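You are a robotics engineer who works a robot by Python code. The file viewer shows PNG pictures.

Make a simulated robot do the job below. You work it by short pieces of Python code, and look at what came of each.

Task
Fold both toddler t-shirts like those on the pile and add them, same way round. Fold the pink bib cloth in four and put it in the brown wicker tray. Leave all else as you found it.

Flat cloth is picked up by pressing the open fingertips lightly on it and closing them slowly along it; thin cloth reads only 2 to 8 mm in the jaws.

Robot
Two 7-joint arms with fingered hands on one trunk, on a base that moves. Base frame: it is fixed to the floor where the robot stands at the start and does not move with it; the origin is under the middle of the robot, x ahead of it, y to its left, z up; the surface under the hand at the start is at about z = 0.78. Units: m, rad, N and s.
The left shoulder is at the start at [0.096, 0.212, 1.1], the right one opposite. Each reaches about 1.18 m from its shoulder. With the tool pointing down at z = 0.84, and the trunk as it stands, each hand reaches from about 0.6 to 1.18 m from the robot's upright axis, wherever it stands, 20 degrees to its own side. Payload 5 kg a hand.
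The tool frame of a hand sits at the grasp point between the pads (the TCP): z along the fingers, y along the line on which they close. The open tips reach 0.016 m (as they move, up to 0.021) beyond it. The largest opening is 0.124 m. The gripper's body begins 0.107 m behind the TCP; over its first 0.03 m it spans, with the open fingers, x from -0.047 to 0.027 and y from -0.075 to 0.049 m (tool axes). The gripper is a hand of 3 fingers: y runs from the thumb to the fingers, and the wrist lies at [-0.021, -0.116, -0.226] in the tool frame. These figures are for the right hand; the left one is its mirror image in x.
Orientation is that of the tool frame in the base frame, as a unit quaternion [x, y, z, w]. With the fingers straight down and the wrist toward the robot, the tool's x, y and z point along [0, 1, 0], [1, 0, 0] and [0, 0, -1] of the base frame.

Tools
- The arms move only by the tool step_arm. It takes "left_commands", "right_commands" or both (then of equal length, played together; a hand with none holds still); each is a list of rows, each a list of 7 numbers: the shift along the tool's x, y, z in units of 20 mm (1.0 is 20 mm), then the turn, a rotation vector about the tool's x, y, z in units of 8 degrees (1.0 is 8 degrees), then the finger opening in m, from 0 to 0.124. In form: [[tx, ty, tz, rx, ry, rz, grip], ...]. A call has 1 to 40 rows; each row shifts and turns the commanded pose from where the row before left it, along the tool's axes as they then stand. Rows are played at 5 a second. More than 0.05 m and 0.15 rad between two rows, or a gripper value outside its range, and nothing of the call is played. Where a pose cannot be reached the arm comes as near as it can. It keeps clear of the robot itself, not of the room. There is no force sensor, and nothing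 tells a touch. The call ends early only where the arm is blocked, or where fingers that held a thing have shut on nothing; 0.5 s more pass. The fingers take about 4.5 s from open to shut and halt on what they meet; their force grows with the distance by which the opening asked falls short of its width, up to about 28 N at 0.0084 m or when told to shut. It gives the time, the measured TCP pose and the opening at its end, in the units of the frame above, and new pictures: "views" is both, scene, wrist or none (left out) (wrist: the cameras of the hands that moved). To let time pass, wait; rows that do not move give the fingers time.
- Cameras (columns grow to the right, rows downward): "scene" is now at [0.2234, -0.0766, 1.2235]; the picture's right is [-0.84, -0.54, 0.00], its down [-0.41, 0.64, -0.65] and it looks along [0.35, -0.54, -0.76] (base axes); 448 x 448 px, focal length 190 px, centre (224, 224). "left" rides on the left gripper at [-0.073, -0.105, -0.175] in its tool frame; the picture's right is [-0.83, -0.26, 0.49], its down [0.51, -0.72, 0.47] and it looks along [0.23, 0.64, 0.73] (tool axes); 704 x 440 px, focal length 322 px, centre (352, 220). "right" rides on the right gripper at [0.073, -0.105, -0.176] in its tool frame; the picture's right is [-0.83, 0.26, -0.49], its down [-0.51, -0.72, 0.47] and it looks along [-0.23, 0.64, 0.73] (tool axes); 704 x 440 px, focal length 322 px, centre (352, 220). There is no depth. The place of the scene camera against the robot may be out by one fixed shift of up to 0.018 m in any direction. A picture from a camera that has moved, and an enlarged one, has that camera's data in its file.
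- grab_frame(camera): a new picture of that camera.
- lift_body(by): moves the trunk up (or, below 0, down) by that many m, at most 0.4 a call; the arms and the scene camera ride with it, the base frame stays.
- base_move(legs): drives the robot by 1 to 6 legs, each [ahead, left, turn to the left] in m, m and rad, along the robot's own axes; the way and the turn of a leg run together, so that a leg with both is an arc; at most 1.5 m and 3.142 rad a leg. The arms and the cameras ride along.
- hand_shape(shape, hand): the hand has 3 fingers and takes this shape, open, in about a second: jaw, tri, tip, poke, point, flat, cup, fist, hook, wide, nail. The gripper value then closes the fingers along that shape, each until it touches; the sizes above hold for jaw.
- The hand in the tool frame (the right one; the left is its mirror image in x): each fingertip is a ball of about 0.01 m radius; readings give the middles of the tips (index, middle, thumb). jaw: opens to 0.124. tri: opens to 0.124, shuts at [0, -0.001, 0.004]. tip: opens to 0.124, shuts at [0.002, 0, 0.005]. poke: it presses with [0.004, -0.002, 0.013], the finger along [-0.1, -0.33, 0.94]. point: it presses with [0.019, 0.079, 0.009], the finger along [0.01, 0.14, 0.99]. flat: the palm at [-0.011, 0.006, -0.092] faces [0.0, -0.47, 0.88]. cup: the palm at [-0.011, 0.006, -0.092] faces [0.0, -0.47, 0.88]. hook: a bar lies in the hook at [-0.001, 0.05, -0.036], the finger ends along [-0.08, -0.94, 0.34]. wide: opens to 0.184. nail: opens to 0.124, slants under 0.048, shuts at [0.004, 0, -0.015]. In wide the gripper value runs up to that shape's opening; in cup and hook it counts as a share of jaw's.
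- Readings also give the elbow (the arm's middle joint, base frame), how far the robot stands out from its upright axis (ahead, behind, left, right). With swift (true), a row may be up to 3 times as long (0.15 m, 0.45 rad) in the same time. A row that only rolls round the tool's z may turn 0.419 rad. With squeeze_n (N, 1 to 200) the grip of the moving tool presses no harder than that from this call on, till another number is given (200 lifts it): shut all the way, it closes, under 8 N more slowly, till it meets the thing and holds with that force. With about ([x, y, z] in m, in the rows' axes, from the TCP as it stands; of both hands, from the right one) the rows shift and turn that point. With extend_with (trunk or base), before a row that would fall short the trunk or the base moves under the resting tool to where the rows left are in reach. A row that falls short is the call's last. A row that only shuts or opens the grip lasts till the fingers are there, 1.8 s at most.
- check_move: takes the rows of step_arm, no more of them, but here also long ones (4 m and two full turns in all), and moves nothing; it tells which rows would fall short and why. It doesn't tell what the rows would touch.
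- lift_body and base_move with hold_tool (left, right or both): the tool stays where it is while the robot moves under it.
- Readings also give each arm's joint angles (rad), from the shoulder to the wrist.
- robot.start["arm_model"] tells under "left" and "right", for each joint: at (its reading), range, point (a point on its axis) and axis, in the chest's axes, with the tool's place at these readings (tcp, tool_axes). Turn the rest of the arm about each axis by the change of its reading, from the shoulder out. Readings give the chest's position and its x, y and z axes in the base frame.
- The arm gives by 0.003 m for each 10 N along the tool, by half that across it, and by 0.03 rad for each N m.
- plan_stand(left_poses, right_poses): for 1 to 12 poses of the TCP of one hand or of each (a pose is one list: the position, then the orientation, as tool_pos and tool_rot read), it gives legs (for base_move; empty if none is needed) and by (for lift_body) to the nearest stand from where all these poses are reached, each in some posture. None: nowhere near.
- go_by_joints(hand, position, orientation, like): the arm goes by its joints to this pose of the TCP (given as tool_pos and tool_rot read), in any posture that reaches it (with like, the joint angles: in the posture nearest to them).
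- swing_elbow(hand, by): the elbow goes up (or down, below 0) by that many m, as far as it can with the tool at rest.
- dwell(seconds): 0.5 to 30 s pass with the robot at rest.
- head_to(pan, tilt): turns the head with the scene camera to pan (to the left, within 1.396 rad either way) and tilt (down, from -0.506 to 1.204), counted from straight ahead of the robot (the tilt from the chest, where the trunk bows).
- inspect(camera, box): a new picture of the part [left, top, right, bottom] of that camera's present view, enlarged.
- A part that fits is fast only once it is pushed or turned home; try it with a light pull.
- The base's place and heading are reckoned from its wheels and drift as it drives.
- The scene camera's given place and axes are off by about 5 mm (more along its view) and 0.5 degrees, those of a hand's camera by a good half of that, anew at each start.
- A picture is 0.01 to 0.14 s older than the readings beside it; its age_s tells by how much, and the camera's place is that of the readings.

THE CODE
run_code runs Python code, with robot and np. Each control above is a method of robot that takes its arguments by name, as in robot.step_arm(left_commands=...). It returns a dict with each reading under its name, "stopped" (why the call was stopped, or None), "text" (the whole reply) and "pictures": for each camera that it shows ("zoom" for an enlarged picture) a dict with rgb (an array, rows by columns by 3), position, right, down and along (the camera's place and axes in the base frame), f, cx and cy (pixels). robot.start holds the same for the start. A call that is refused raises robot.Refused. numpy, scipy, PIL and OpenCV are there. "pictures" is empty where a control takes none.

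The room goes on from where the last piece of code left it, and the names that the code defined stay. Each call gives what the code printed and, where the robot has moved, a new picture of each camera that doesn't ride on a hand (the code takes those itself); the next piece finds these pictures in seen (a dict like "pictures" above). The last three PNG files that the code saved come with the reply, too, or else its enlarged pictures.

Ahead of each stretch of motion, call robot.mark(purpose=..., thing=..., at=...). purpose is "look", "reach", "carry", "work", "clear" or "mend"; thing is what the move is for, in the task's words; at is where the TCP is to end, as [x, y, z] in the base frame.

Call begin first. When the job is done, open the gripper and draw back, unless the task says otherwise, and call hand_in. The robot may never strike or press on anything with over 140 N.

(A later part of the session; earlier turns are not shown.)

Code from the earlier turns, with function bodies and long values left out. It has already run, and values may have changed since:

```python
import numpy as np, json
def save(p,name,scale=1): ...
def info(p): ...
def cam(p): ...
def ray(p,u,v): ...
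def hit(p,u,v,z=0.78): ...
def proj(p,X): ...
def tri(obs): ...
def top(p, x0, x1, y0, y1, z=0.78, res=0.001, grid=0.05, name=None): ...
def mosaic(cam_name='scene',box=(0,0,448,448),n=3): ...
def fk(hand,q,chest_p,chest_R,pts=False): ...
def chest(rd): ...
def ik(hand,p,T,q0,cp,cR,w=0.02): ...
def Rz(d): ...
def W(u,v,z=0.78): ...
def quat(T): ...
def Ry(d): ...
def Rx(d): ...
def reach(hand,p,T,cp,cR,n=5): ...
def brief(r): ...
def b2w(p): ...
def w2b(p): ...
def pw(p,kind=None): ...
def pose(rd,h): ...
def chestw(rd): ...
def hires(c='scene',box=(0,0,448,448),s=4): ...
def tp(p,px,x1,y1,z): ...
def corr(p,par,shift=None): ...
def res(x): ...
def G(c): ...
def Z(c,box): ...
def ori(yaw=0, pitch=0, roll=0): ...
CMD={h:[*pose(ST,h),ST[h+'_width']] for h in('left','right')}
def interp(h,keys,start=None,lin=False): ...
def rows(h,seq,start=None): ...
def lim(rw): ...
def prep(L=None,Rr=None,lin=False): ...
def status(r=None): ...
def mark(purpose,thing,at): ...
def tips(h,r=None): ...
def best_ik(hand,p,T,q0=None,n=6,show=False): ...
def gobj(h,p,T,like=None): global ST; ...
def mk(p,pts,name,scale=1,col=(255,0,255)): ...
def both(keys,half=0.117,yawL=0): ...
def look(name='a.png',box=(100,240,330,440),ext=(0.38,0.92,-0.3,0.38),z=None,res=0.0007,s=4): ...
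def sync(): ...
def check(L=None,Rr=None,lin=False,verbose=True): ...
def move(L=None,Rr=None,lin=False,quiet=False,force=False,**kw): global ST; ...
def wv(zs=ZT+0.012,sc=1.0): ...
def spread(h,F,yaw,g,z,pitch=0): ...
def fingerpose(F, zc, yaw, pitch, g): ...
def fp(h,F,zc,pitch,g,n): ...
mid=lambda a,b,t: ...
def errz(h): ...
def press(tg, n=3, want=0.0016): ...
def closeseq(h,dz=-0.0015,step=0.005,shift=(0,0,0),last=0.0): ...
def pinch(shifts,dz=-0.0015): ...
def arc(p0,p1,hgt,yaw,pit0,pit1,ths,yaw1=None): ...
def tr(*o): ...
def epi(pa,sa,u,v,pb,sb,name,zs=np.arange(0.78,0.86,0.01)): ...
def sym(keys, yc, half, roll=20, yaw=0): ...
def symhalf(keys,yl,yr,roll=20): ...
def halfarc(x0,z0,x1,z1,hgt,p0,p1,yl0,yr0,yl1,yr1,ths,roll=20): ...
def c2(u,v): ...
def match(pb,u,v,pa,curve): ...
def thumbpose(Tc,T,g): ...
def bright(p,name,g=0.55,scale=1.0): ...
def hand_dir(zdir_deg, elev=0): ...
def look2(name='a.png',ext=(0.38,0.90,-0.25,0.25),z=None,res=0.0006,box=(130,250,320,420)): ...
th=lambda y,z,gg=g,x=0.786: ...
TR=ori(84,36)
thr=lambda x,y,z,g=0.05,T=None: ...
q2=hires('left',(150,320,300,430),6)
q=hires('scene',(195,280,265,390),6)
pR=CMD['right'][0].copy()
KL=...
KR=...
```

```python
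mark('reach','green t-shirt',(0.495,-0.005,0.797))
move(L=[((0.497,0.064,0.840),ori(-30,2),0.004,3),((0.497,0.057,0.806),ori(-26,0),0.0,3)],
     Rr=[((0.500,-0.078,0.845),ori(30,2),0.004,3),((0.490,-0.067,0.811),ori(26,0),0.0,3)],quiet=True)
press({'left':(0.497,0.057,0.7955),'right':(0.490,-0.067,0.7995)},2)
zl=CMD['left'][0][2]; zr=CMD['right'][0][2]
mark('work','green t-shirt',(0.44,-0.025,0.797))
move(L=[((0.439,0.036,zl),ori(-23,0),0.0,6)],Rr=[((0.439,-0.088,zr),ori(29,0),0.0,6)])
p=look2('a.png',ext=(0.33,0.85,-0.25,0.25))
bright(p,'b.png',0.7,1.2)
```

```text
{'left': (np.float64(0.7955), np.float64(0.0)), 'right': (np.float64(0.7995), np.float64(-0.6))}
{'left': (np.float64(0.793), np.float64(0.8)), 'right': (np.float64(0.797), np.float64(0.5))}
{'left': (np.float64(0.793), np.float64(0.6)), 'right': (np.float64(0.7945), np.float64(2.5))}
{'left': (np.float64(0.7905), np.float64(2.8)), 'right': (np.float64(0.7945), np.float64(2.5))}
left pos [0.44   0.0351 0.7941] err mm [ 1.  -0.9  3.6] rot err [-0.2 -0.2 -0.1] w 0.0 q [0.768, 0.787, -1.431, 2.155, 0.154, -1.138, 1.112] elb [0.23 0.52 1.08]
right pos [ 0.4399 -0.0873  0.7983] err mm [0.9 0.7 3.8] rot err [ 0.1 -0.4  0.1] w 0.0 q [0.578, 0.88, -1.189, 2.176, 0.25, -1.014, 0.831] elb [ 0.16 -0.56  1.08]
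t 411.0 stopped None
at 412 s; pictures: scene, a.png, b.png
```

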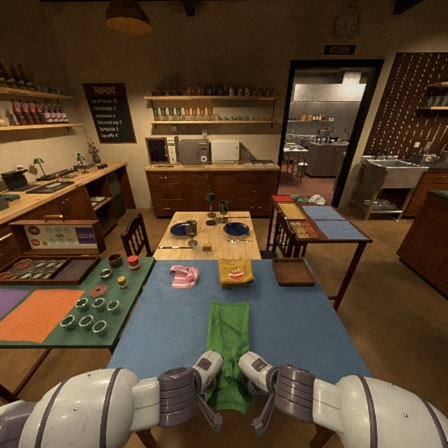

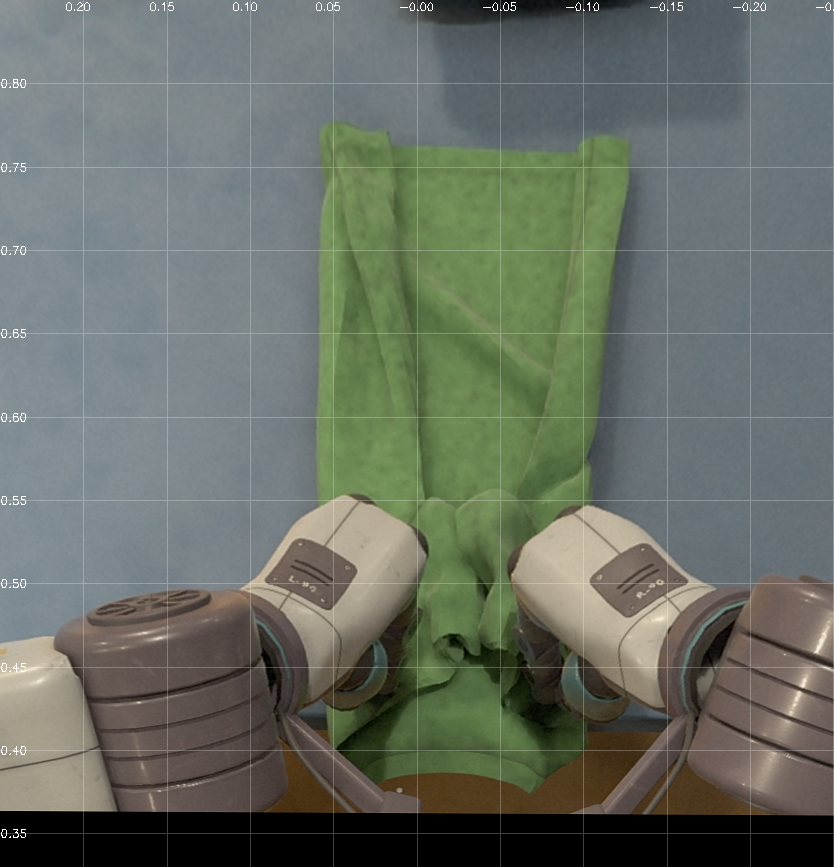

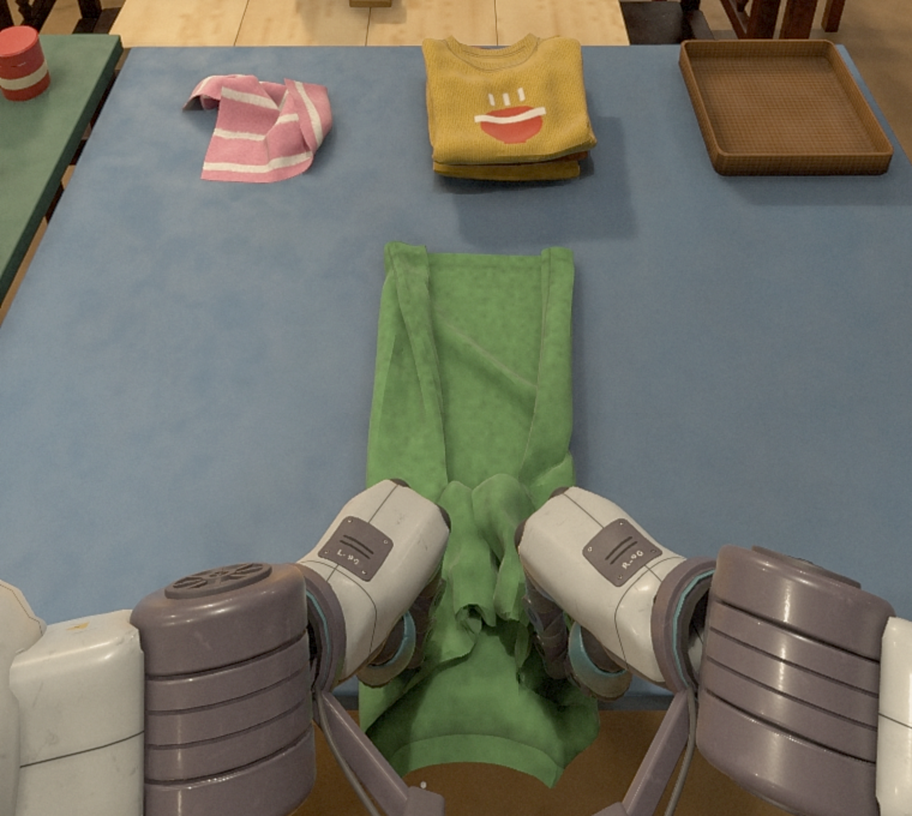

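```python
yc=-0.023
mark('reach','green t-shirt',(0.412,yc,0.780))
K=sym([(0.40,0.865,15,0.04,4),(0.358,0.83,38,0.068,4),(0.356,0.79,46,0.068,3)],yc,0.058)
K['L']=[((0.437,0.037,0.820),ori(-20,1,-3),0.0,2)]+K['L']; K['Rr']=[((0.437,-0.087,0.824),ori(25,1,3),0.0,2)]+K['Rr']
if check(**K):
    move(**K)
    p=look2('a.png',ext=(0.33,0.85,-0.25,0.25),box=(130,250,320,448))
    pl=G('left'); bright(pl,'b.png',0.7,1.5)
    pr=G('right'); bright(pr,'c.png',0.7,1.5)
    print(tips('left'),tips('right'))
```

```text
rows 13 {'left': (0.0168, 0.122), 'right': (0.0172, 0.137)} every row is in reach
left pos [0.3569 0.033  0.7879] err mm [ 0.9 -2.   0.4] rot err [-0.3 -0.1 -0.3] w 0.0637 q [0.199, 0.801, -1.374, 2.026, -1.435, -1.079, 2.136] elb [0.04 0.53 1.02]
right pos [ 0.3557 -0.0809  0.7932] err mm [-0.3  0.1  0.7] rot err [-0.2 -0.   0.2] w 0.0645 q [-0.159, 0.787, -0.927, 2.056, -1.581, -0.801, 2.178] elb [-0.07 -0.53  1.03]
t 415.1 stopped None
[[0.3873921  0.02318069 0.8186683 ]
 [0.39464077 0.04621651 0.81210265]
 [0.32944713 0.03296051 0.75340923]] [[ 0.38703716 -0.07051718  0.82226502]
 [ 0.39219278 -0.09420076  0.81730847]
 [ 0.32754162 -0.08102396  0.7588443 ]]
at 415 s; pictures: scene, a.png, b.png, c.png
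```

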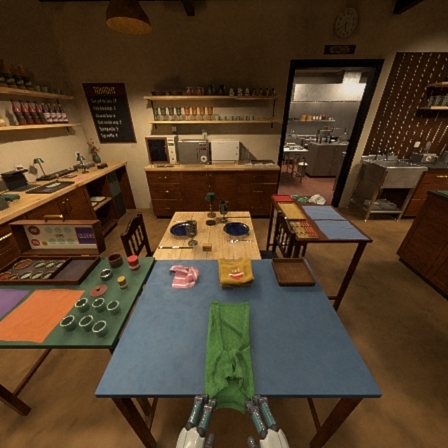

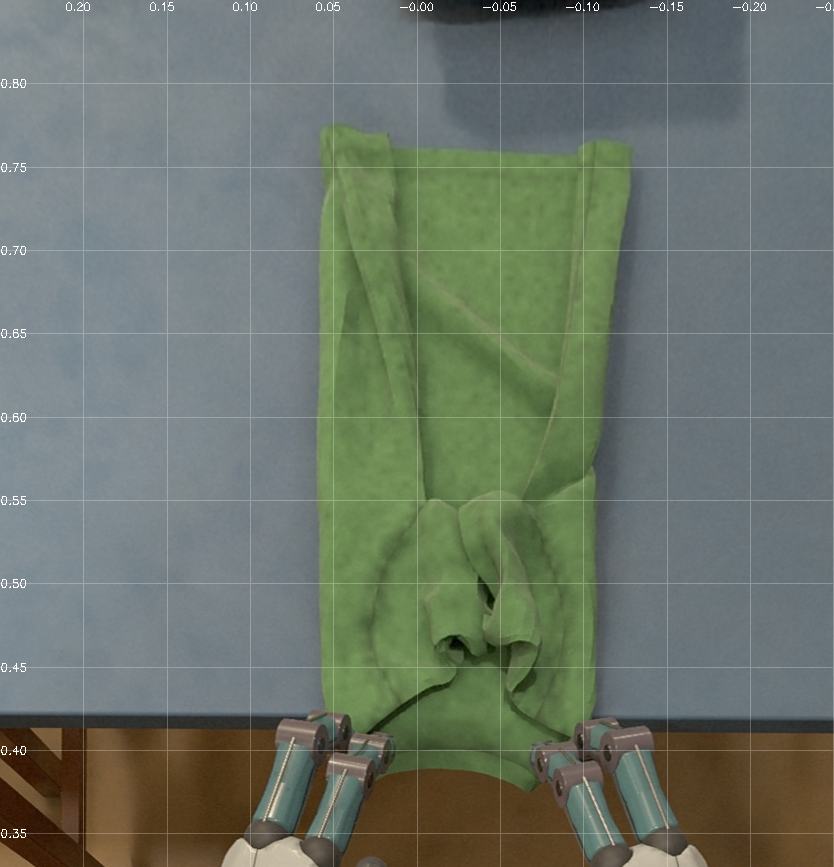

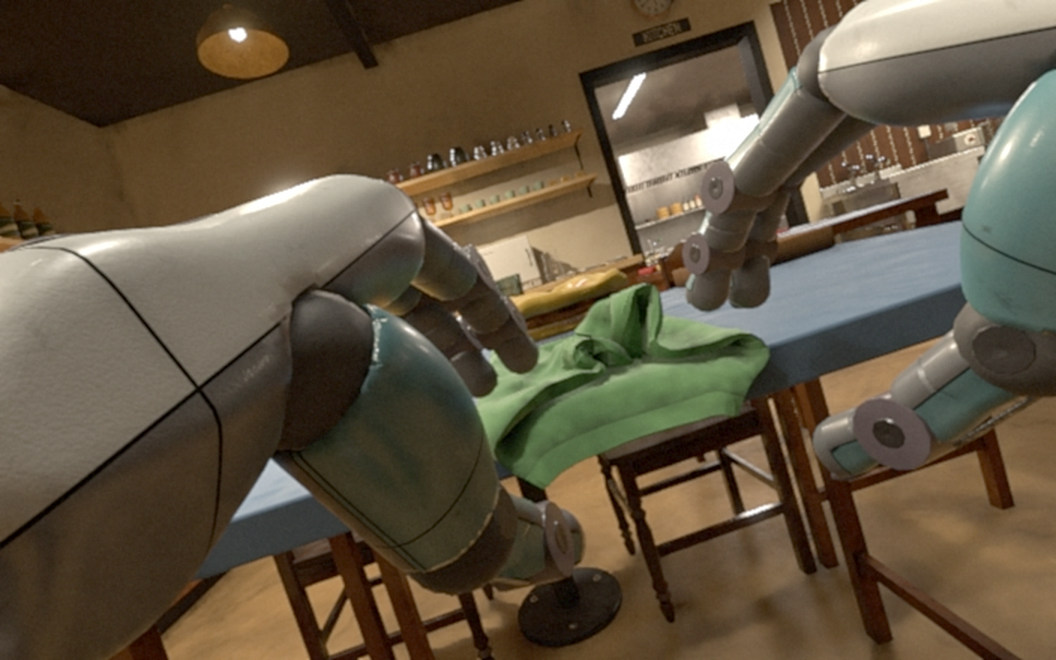

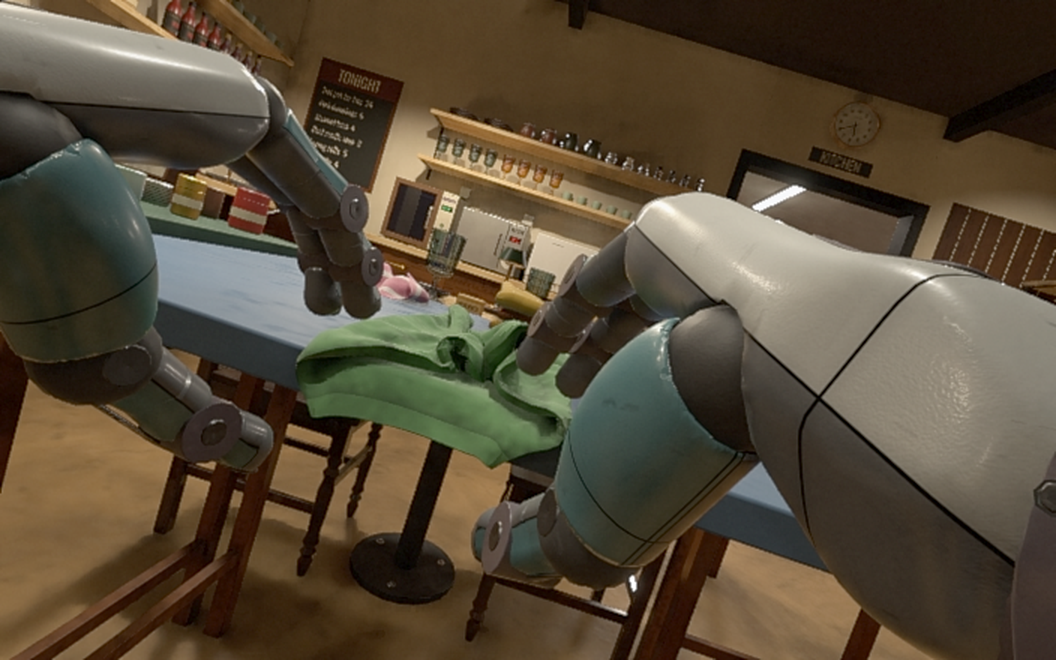

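```python
tr((pl,1.5,543,487),(pr,1.5,310,415)); tr((pl,1.5,738,414),(pr,1.5,492,467))
tr((pl,1.5,497,445),(pr,1.5,298,362)); tr((pl,1.5,768,352),(pr,1.5,568,440))
tr((pl,1.5,645,285),(pr,1.5,515,322))
```

```text
[0.3863 0.0315 0.7531] [0.0019 0.0019]
[ 0.3702 -0.0677  0.7641] [0.0023 0.0023]
[0.3907 0.0474 0.778 ] [0.0004 0.0004]
[ 0.39   -0.1     0.7831] [0.0025 0.0025]
[ 0.4084 -0.0539  0.8327] [0.0009 0.0009]
at 415 s; pictures: none, as the robot has not moved
```

```python
K=sym([(0.385,0.780,46,0.084,3),(0.427,0.778,46,0.084,4)],yc,0.061)
move(**K,quiet=True)
print(tips('left'),tips('right'))
pl=G('left'); bright(pl,'a.png',0.7,1.2)
K=sym([(0.419,0.790,46,0.060,3),(0.410,0.796,46,0.030,4),(0.405,0.796,46,0.012,3)],yc,0.061)
move(**K,quiet=True)
K=sym([(0.405,0.795,46,0.0,1),(0.405,0.795,46,0.0,2)],yc,0.061)
move(**K)
pl=G('left'); bright(pl,'b.png',0.7,1.5)
pr=G('right'); bright(pr,'c.png',0.7,1.5)
```

```text
[[0.46389581 0.0261925  0.81056639]
 [0.47119671 0.04968465 0.80620914]
 [0.39339373 0.03464376 0.73501638]] [[ 0.46309142 -0.07330732  0.81573958]
 [ 0.47102012 -0.09665241  0.81150611]
 [ 0.39259226 -0.08321037  0.74165863]]
left pos [0.4055 0.0375 0.7932] err mm [ 0.5 -0.5  0.7] rot err [-0.4  0.1 -0.3] w 0.0016 q [0.253, 0.798, -1.328, 2.011, -1.36, -1.018, 2.126] elb [0.06 0.53 1.02]
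right pos [ 0.4051 -0.0838  0.7979] err mm [0.1 0.2 0.4] rot err [-0.2  0.2  0.2] w 0.0016 q [-0.087, 0.771, -0.892, 2.037, -1.487, -0.742, 2.136] elb [-0.05 -0.53  1.02]
t 421.3 stopped None
at 422 s; pictures: scene, a.png, b.png, c.png
```

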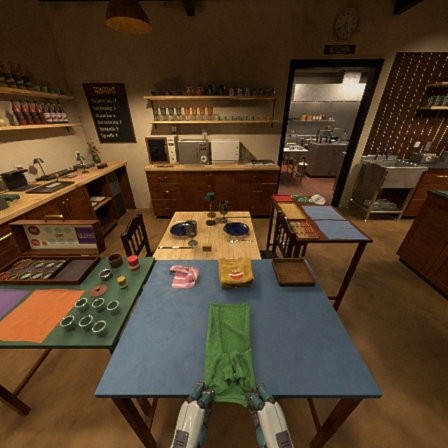

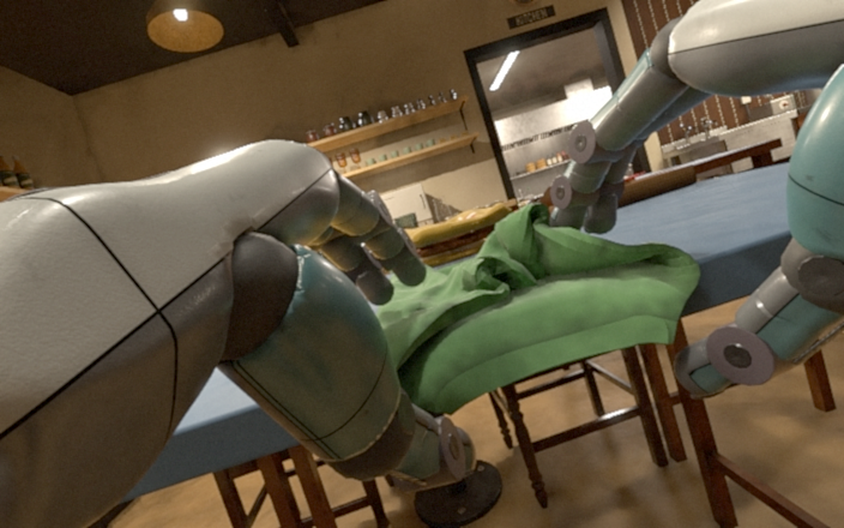

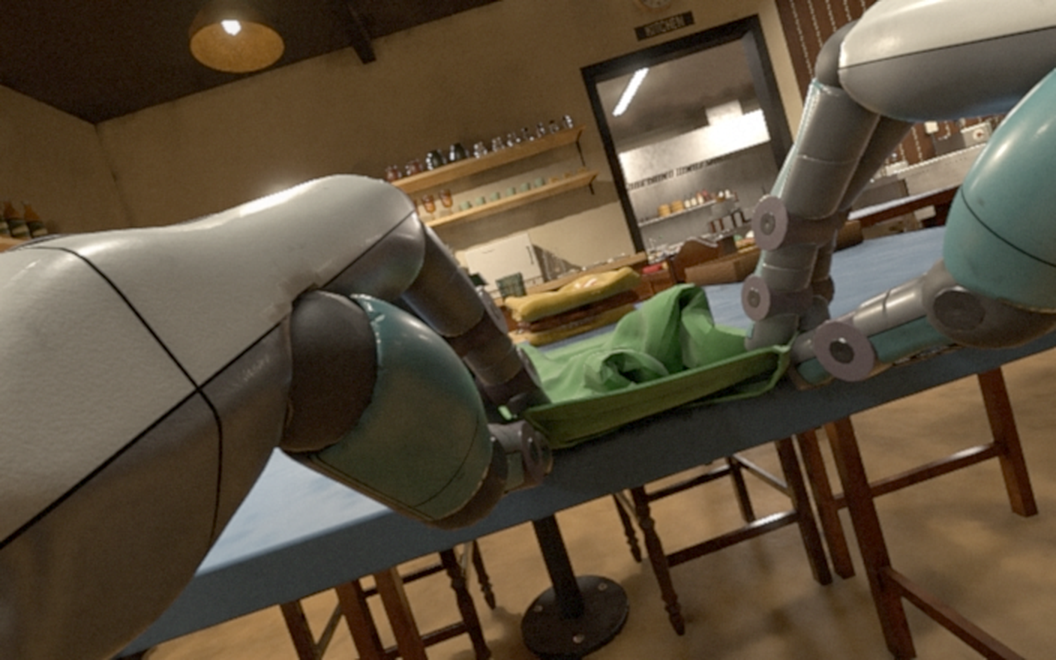

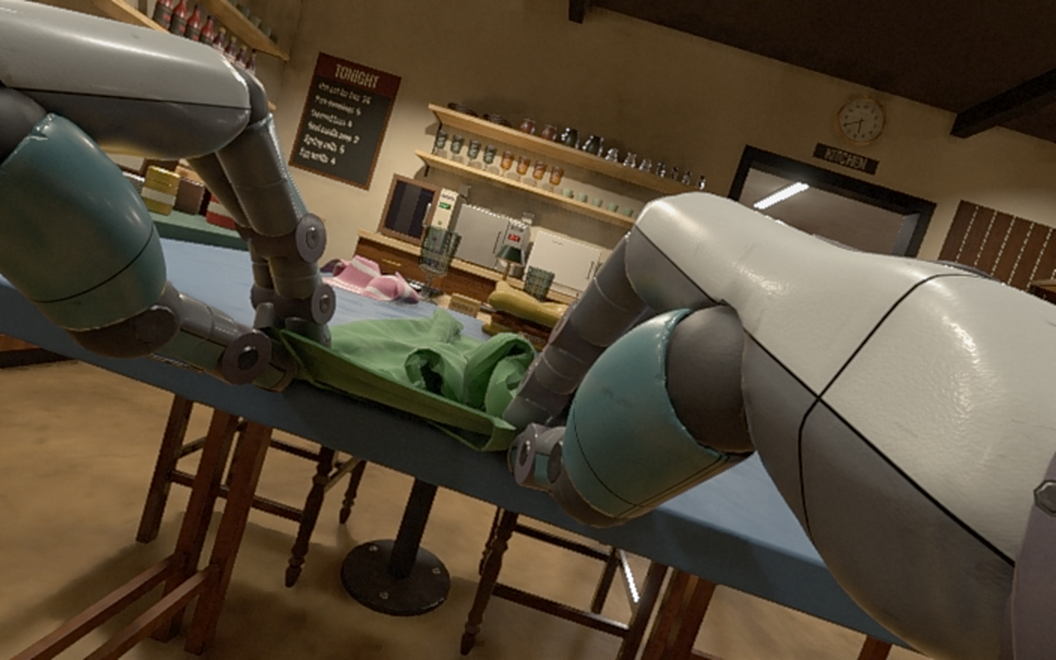

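```python
q=hires('scene',(190,375,275,425),6); bright(q,'c.png',0.6,1.8)
mark('work','green t-shirt',(0.744,-0.031,0.826))
ths=np.linspace(0,180,25)[1:]
L_,R_=halfarc(0.405,0.795,0.744,0.826,0.125,46,-45,yc+0.061,yc-0.061,-0.031+0.061,-0.031-0.061,ths)
if check(L=L_,Rr=R_):
    move(L=L_[:10],Rr=R_[:10])
    pl=G('left'); bright(pl,'b.png',0.7,1.5)
    p=hires('scene',(130,250,320,420),4); bright(p,'a.png',0.7,1.2)
```

```text
rows 24 {'left': (0.0224, 0.066), 'right': (0.0224, 0.066)} every row is in reach
left pos [0.5309 0.0337 0.9249] err mm [ 0.3 -1.4  0.2] rot err [-0.2  0.  -0.1] w 0.0 q [0.768, 0.836, -1.19, 2.236, 0.182, -1.119, 1.491] elb [0.22 0.54 1.1 ]
right pos [ 0.5311 -0.0864  0.9293] err mm [ 0.5  0.6 -0.4] rot err [ 0.1 -0.   0. ] w 0.0 q [0.55, 0.878, -0.918, 2.258, 0.246, -1.07, 1.311] elb [ 0.16 -0.56  1.08]
t 424.9 stopped None
at 426 s; pictures: scene, c.png, b.png, a.png
```

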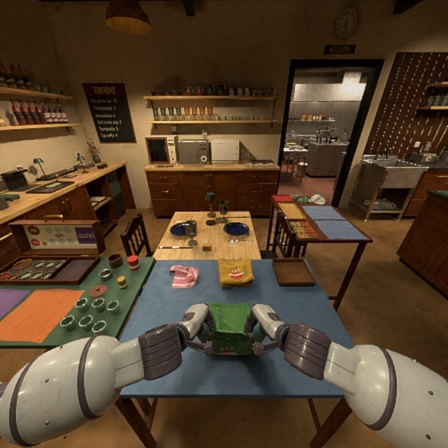

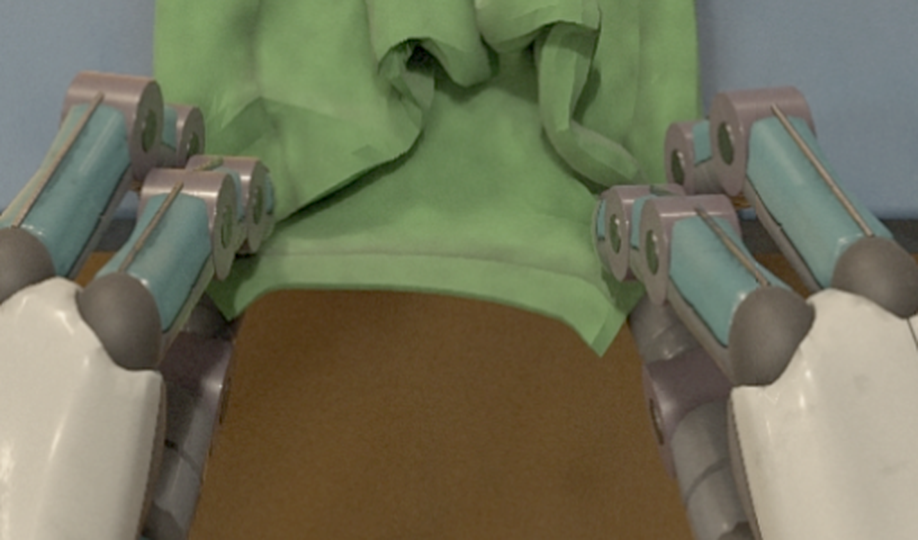

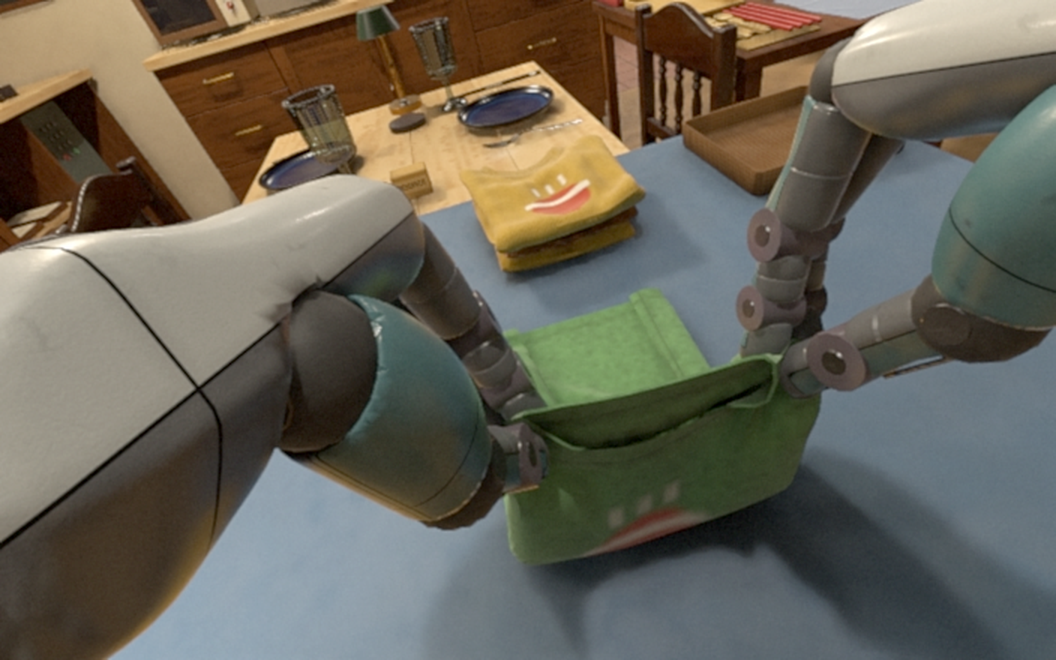

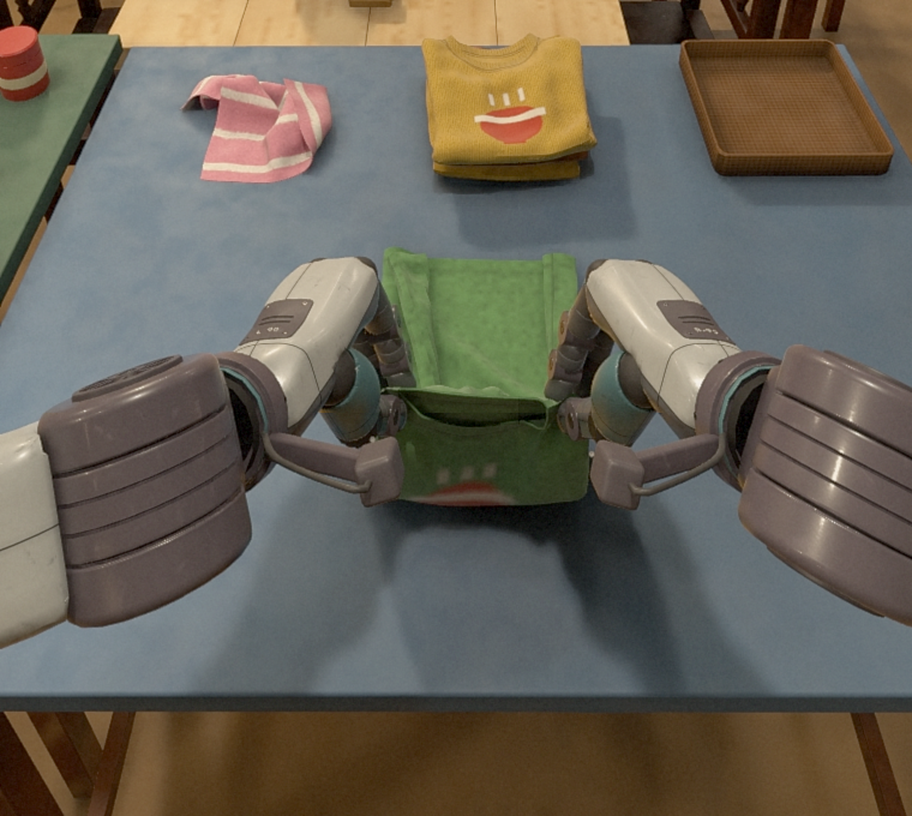

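```python
move(L=L_[10:],Rr=R_[10:])
p=look2('a.png',ext=(0.45,0.90,-0.25,0.20),z=0.80)
pl=G('left'); bright(pl,'b.png',0.7,1.5)
pr=G('right'); bright(pr,'c.png',0.7,1.5)
```

```text
left pos [0.7437 0.0295 0.8244] err mm [-0.3 -0.5  0.9] rot err [ 0.1  0.1 -0.1] w 0.0 q [1.152, 0.279, -1.14, 0.86, 1.304, -1.375, 0.686] elb [0.42 0.31 1.14]
right pos [ 0.7444 -0.0915  0.8291] err mm [0.4 0.5 0.6] rot err [-0.2 -0.1 -0.1] w 0.0 q [1.086, 0.332, -0.963, 0.901, 1.189, -1.457, 0.623] elb [ 0.4  -0.34  1.12]
t 429.4 stopped None
at 430 s; pictures: scene, a.png, b.png, c.png
```

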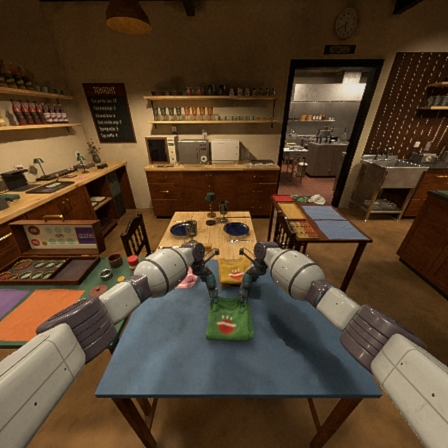

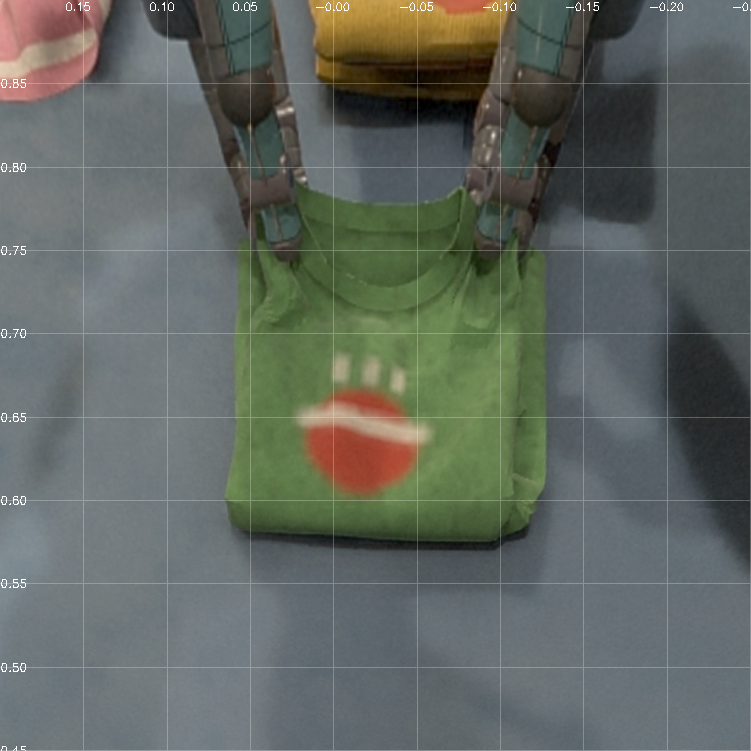

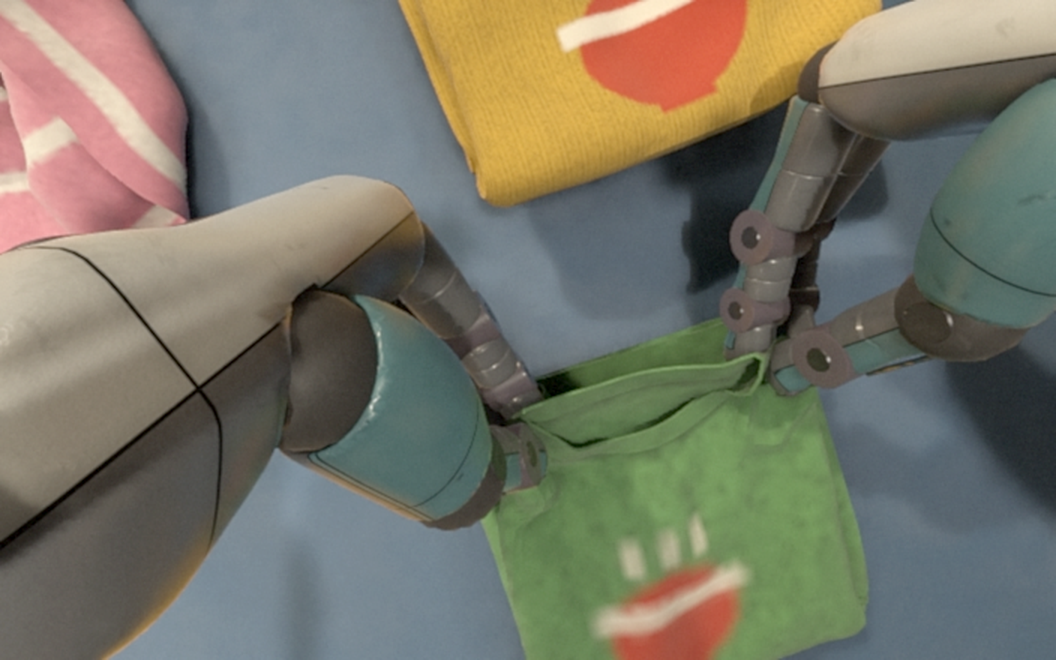

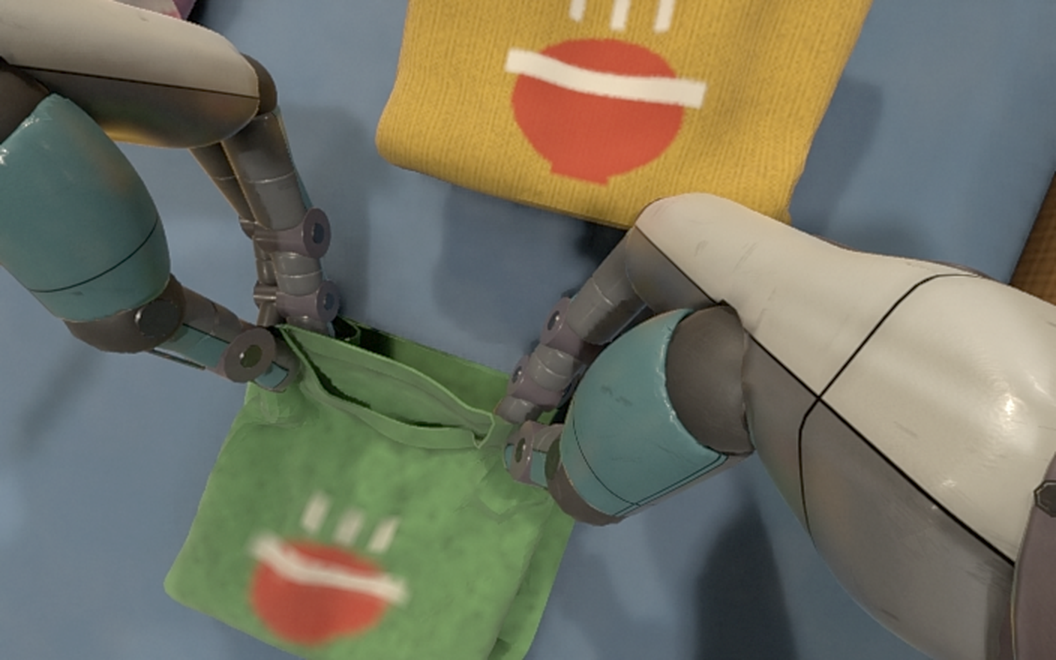

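```python
mark('clear','green t-shirt',(0.70,-0.03,0.90))
c=-0.031
K=sym([(0.750,0.826,-45,0.016,2,c,0.064),(0.769,0.834,-45,0.026,3,c,0.076),(0.775,0.866,-42,0.026,3,c,0.082)],c,0.061)
K['L']+=[((0.70,c+0.085,0.895),ori(-14,-18,-9),0.015,5)]; K['Rr']+=[((0.70,c-0.085,0.899),ori(14,-18,9),0.015,5)]
if check(**K):
    move(**K)
    p=look2('a.png',ext=(0.45,0.90,-0.25,0.20),z=0.80)
    pl=G('left'); bright(pl,'b.png',0.7,1.5)
    pr=G('right'); bright(pr,'c.png',0.7,1.5)
```

```text
rows 13 {'left': (0.0246, 0.113), 'right': (0.0245, 0.113)} every row is in reach
left pos [0.7    0.0533 0.8954] err mm [-0.  -0.7  0.4] rot err [0.  0.2 0.2] w 0.0157 q [1.154, 0.576, -1.248, 1.545, 1.005, -1.216, 0.749] elb [0.37 0.44 1.16]
right pos [ 0.6997 -0.1157  0.9005] err mm [-0.3  0.3  1.5] rot err [-0.  -0.  -0.3] w 0.0143 q [1.019, 0.625, -1.033, 1.573, 0.962, -1.293, 0.618] elb [ 0.33 -0.47  1.13]
t 433.5 stopped None
at 434 s; pictures: scene, a.png, b.png, c.png
```

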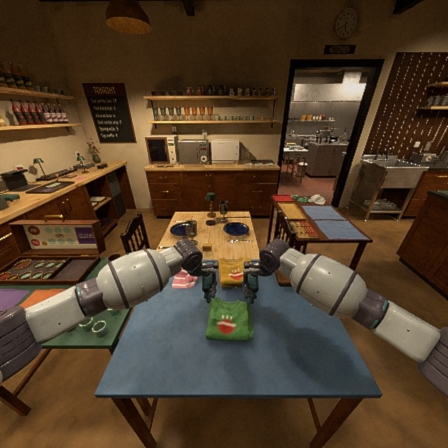

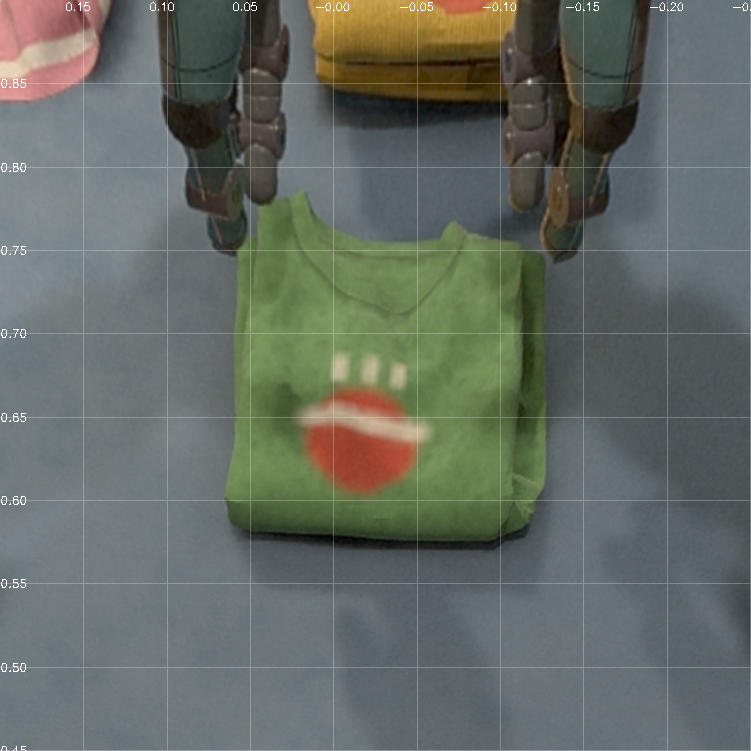

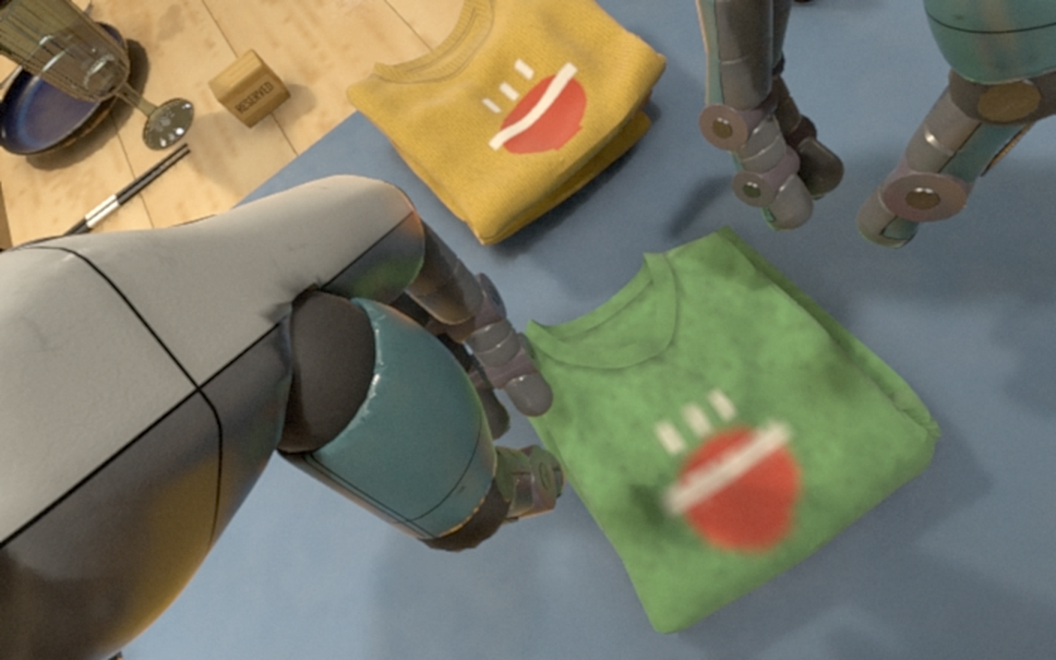

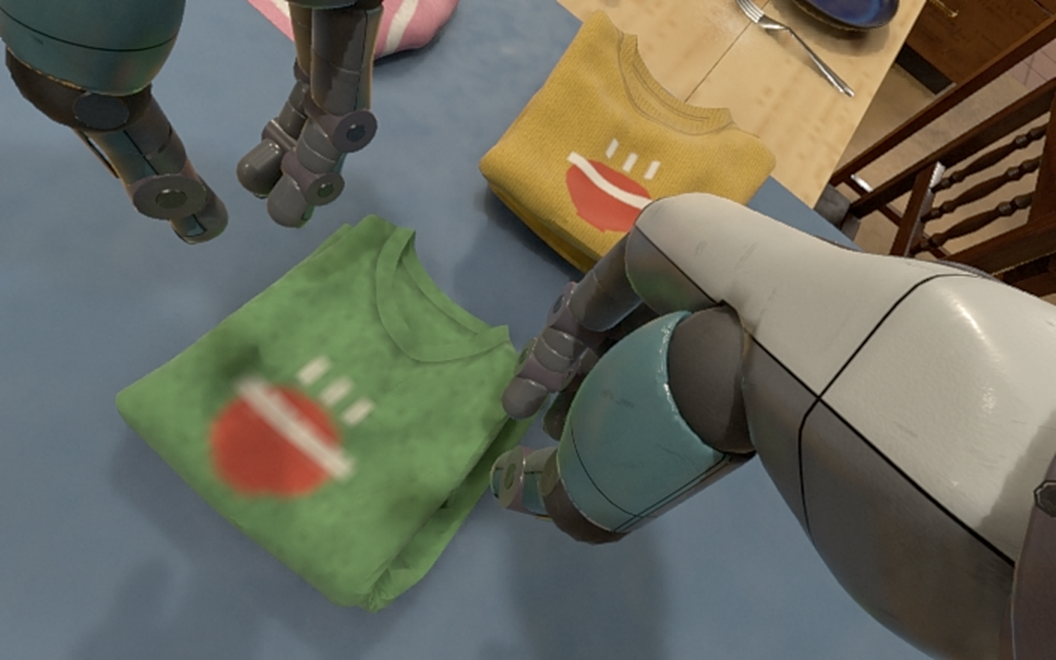

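```python
for a,b in [((668,437),(313,371)),((697,420),(337,391)),((722,404),(360,410)),((668,503),(240,383)),((790,433),(352,470)),((530,320),(414,231)),((645,255),(506,326)),((662,630),(118,402)),((938,432),(375,610))]:
    tr((pl,1.5,*a),(pr,1.5,*b))
print('yellow')
for a,b in [((491,106),(611,148)),((508,90),(631,160)),((523,70),(652,170)),((485,243),(483,165)),((378,65),(636,36)),((350,90),(600,12))]:
    tr((pl,1.5,*a),(pr,1.5,*b))
q2=hires('right',(170,250,380,420),5); bright(q2,'a.png',0.6,1.0)
```

```text
[ 0.6689 -0.0026  0.8096] [0.0006 0.0006]
[ 0.6673 -0.0214  0.8114] [0.0014 0.0014]
[ 0.6665 -0.0384  0.809 ] [0.0018 0.0018]
[0.6408 0.0204 0.8152] [0.0002 0.0002]
[ 0.6358 -0.0568  0.8044] [0.0041 0.0041]
[0.7873 0.0191 0.793 ] [0.0008 0.0008]
[ 0.7784 -0.0745  0.7801] [0.0009 0.0009]
[0.5951 0.0637 0.8023] [0.0012 0.0012]
[ 0.5897 -0.1163  0.795 ] [0.0007 0.0007]
yellow
[ 0.9234 -0.054   0.834 ] [0.0003 0.0003]
[ 0.9263 -0.0714  0.8335] [0.0007 0.0007]
[ 0.9291 -0.0885  0.8364] [0.0003 0.0003]
[0.8501 0.0108 0.8139] [0.0036 0.0036]
[ 1.0329 -0.0099  0.836 ] [0.0012 0.0012]
[1.0117 0.0207 0.8484] [0.0007 0.0007]
at 434 s; pictures: a.png
```

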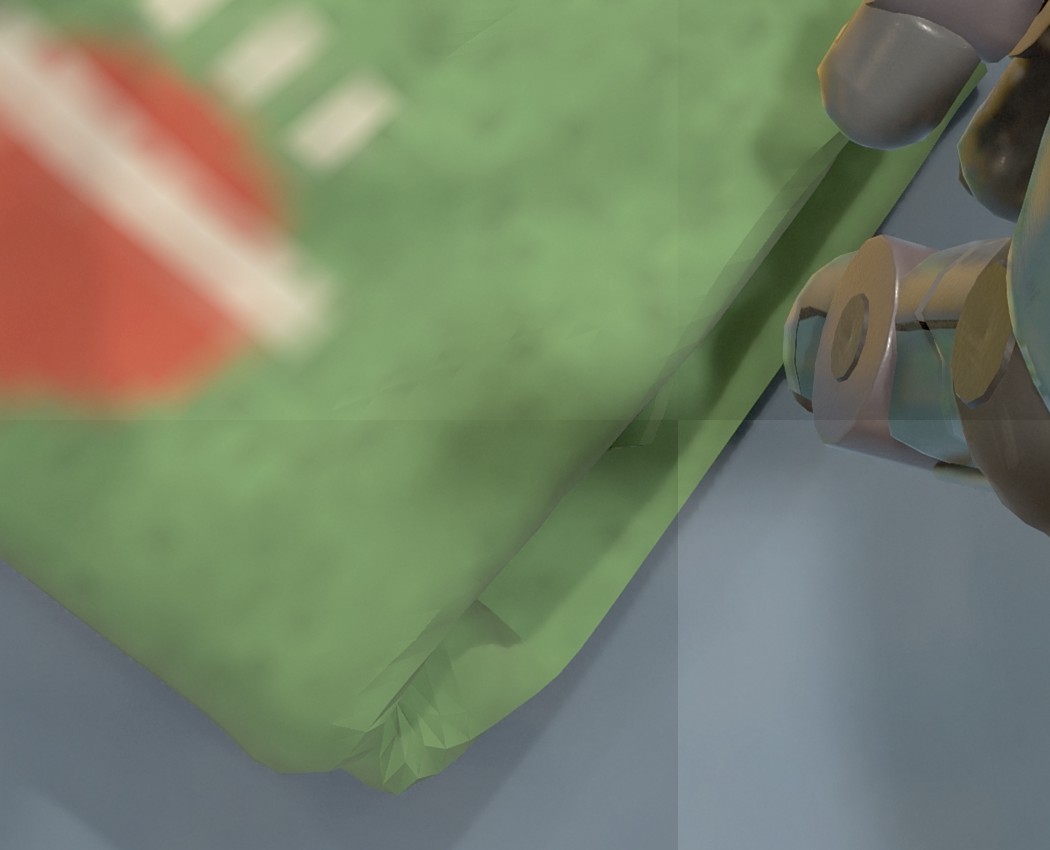

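```python
mark('reach','green t-shirt',(0.635,-0.028,0.80))
move(L=[((0.648,0.040,0.850),ori(-24,-3,-1),0.004,3),((0.638,0.035,0.815),ori(-26,0),0.0,3)],
     Rr=[((0.646,-0.096,0.854),ori(24,-3,1),0.004,3),((0.634,-0.089,0.819),ori(26,0),0.0,3)],quiet=True)
press({'left':(0.638,0.035,0.7965),'right':(0.634,-0.089,0.8005)},2,want=0.001)
zl=CMD['left'][0][2]; zr=CMD['right'][0][2]
mark('carry','green t-shirt',(0.44,-0.028,0.80))
move(L=[((0.439,0.035,zl),ori(-25,0),0.0,14)],Rr=[((0.439,-0.089,zr),ori(27,0),0.0,14)])
p=look2('a.png',ext=(0.33,0.85,-0.25,0.25),z=0.80)
bright(p,'b.png',0.7,1.2)
```

```text
{'left': (np.float64(0.7965), np.float64(2.4)), 'right': (np.float64(0.8005), np.float64(1.9))}
left pos [0.4402 0.0338 0.7994] err mm [ 1.2 -1.2  2.9] rot err [-0.2 -0.1  0.1] w 0.0 q [0.745, 0.789, -1.393, 2.162, 0.178, -1.127, 1.052] elb [0.22 0.52 1.08]
right pos [ 0.4391 -0.0879  0.8021] err mm [0.1 1.1 1.6] rot err [-0.1 -0.5 -0.2] w 0.0 q [0.541, 0.867, -1.147, 2.19, 0.227, -1.059, 0.848] elb [ 0.16 -0.56  1.07]
t 439.9 stopped None
at 441 s; pictures: scene, a.png, b.png
```

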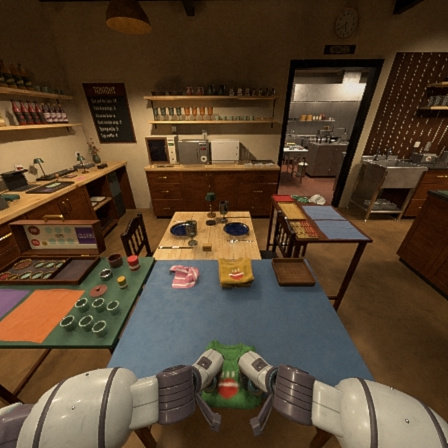

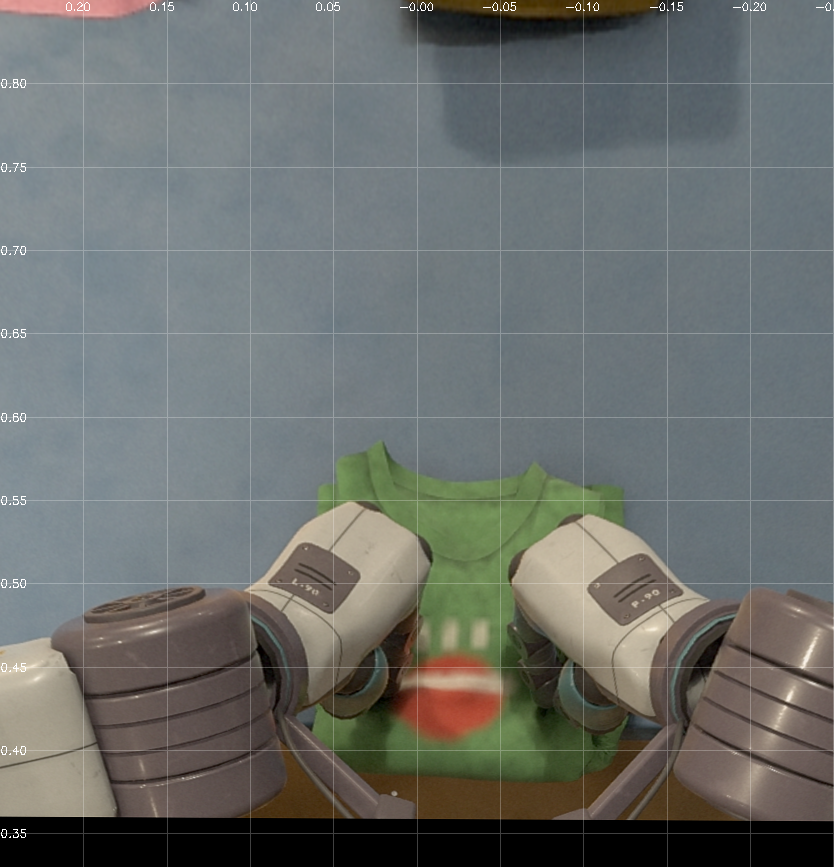

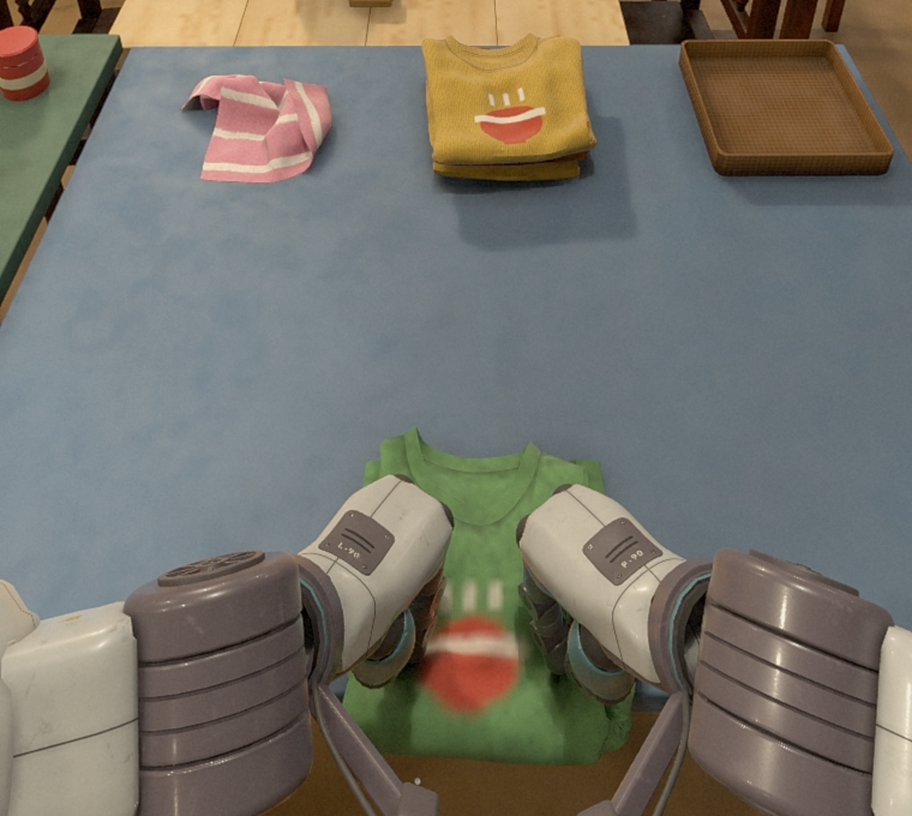

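```python
yc=-0.028
mark('reach','green t-shirt',(0.418,yc,0.791))
K=sym([(0.40,0.872,17,0.04,4),(0.356,0.838,43,0.074,4),(0.354,0.796,54,0.076,3)],yc,0.058)
K['L']=[((0.437,0.036,0.826),ori(-21,1,-3),0.0,2)]+K['L']; K['Rr']=[((0.437,-0.089,0.830),ori(23,1,3),0.0,2)]+K['Rr']
if check(**K):
    move(**K)
    p=look2('a.png',ext=(0.33,0.70,-0.22,0.18),z=0.80,box=(130,250,320,448))
    pl=G('left'); bright(pl,'b.png',0.7,1.5)
    pr=G('right'); bright(pr,'c.png',0.7,1.5)
    print(tips('left'),tips('right'))
```

```text
rows 13 {'left': (0.0172, 0.128), 'right': (0.0173, 0.134)} every row is in reach
left pos [0.3543 0.0284 0.7945] err mm [ 0.3 -1.6  1. ] rot err [ 0.1 -0.  -0. ] w 0.0402 q [0.154, 0.764, -1.346, 1.963, -1.623, -1.115, 2.19] elb [0.02 0.52 1.01]
right pos [ 0.3547 -0.0847  0.7984] err mm [ 0.7  1.3 -0.1] rot err [ 0.  -0.1 -0.1] w 0.0483 q [-0.176, 0.763, -0.918, 1.988, -1.822, -0.867, 2.328] elb [-0.08 -0.52  1.02]
t 443.8 stopped None
[[0.37439038 0.01801051 0.81981494]
 [0.38151632 0.04137045 0.81445454]
 [0.33908878 0.02709047 0.76674997]] [[ 0.37682742 -0.07477981  0.8258533 ]
 [ 0.383543   -0.09753514  0.8215818 ]
 [ 0.33685526 -0.08319343  0.76700479]]
at 444 s; pictures: scene, a.png, b.png, c.png
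```

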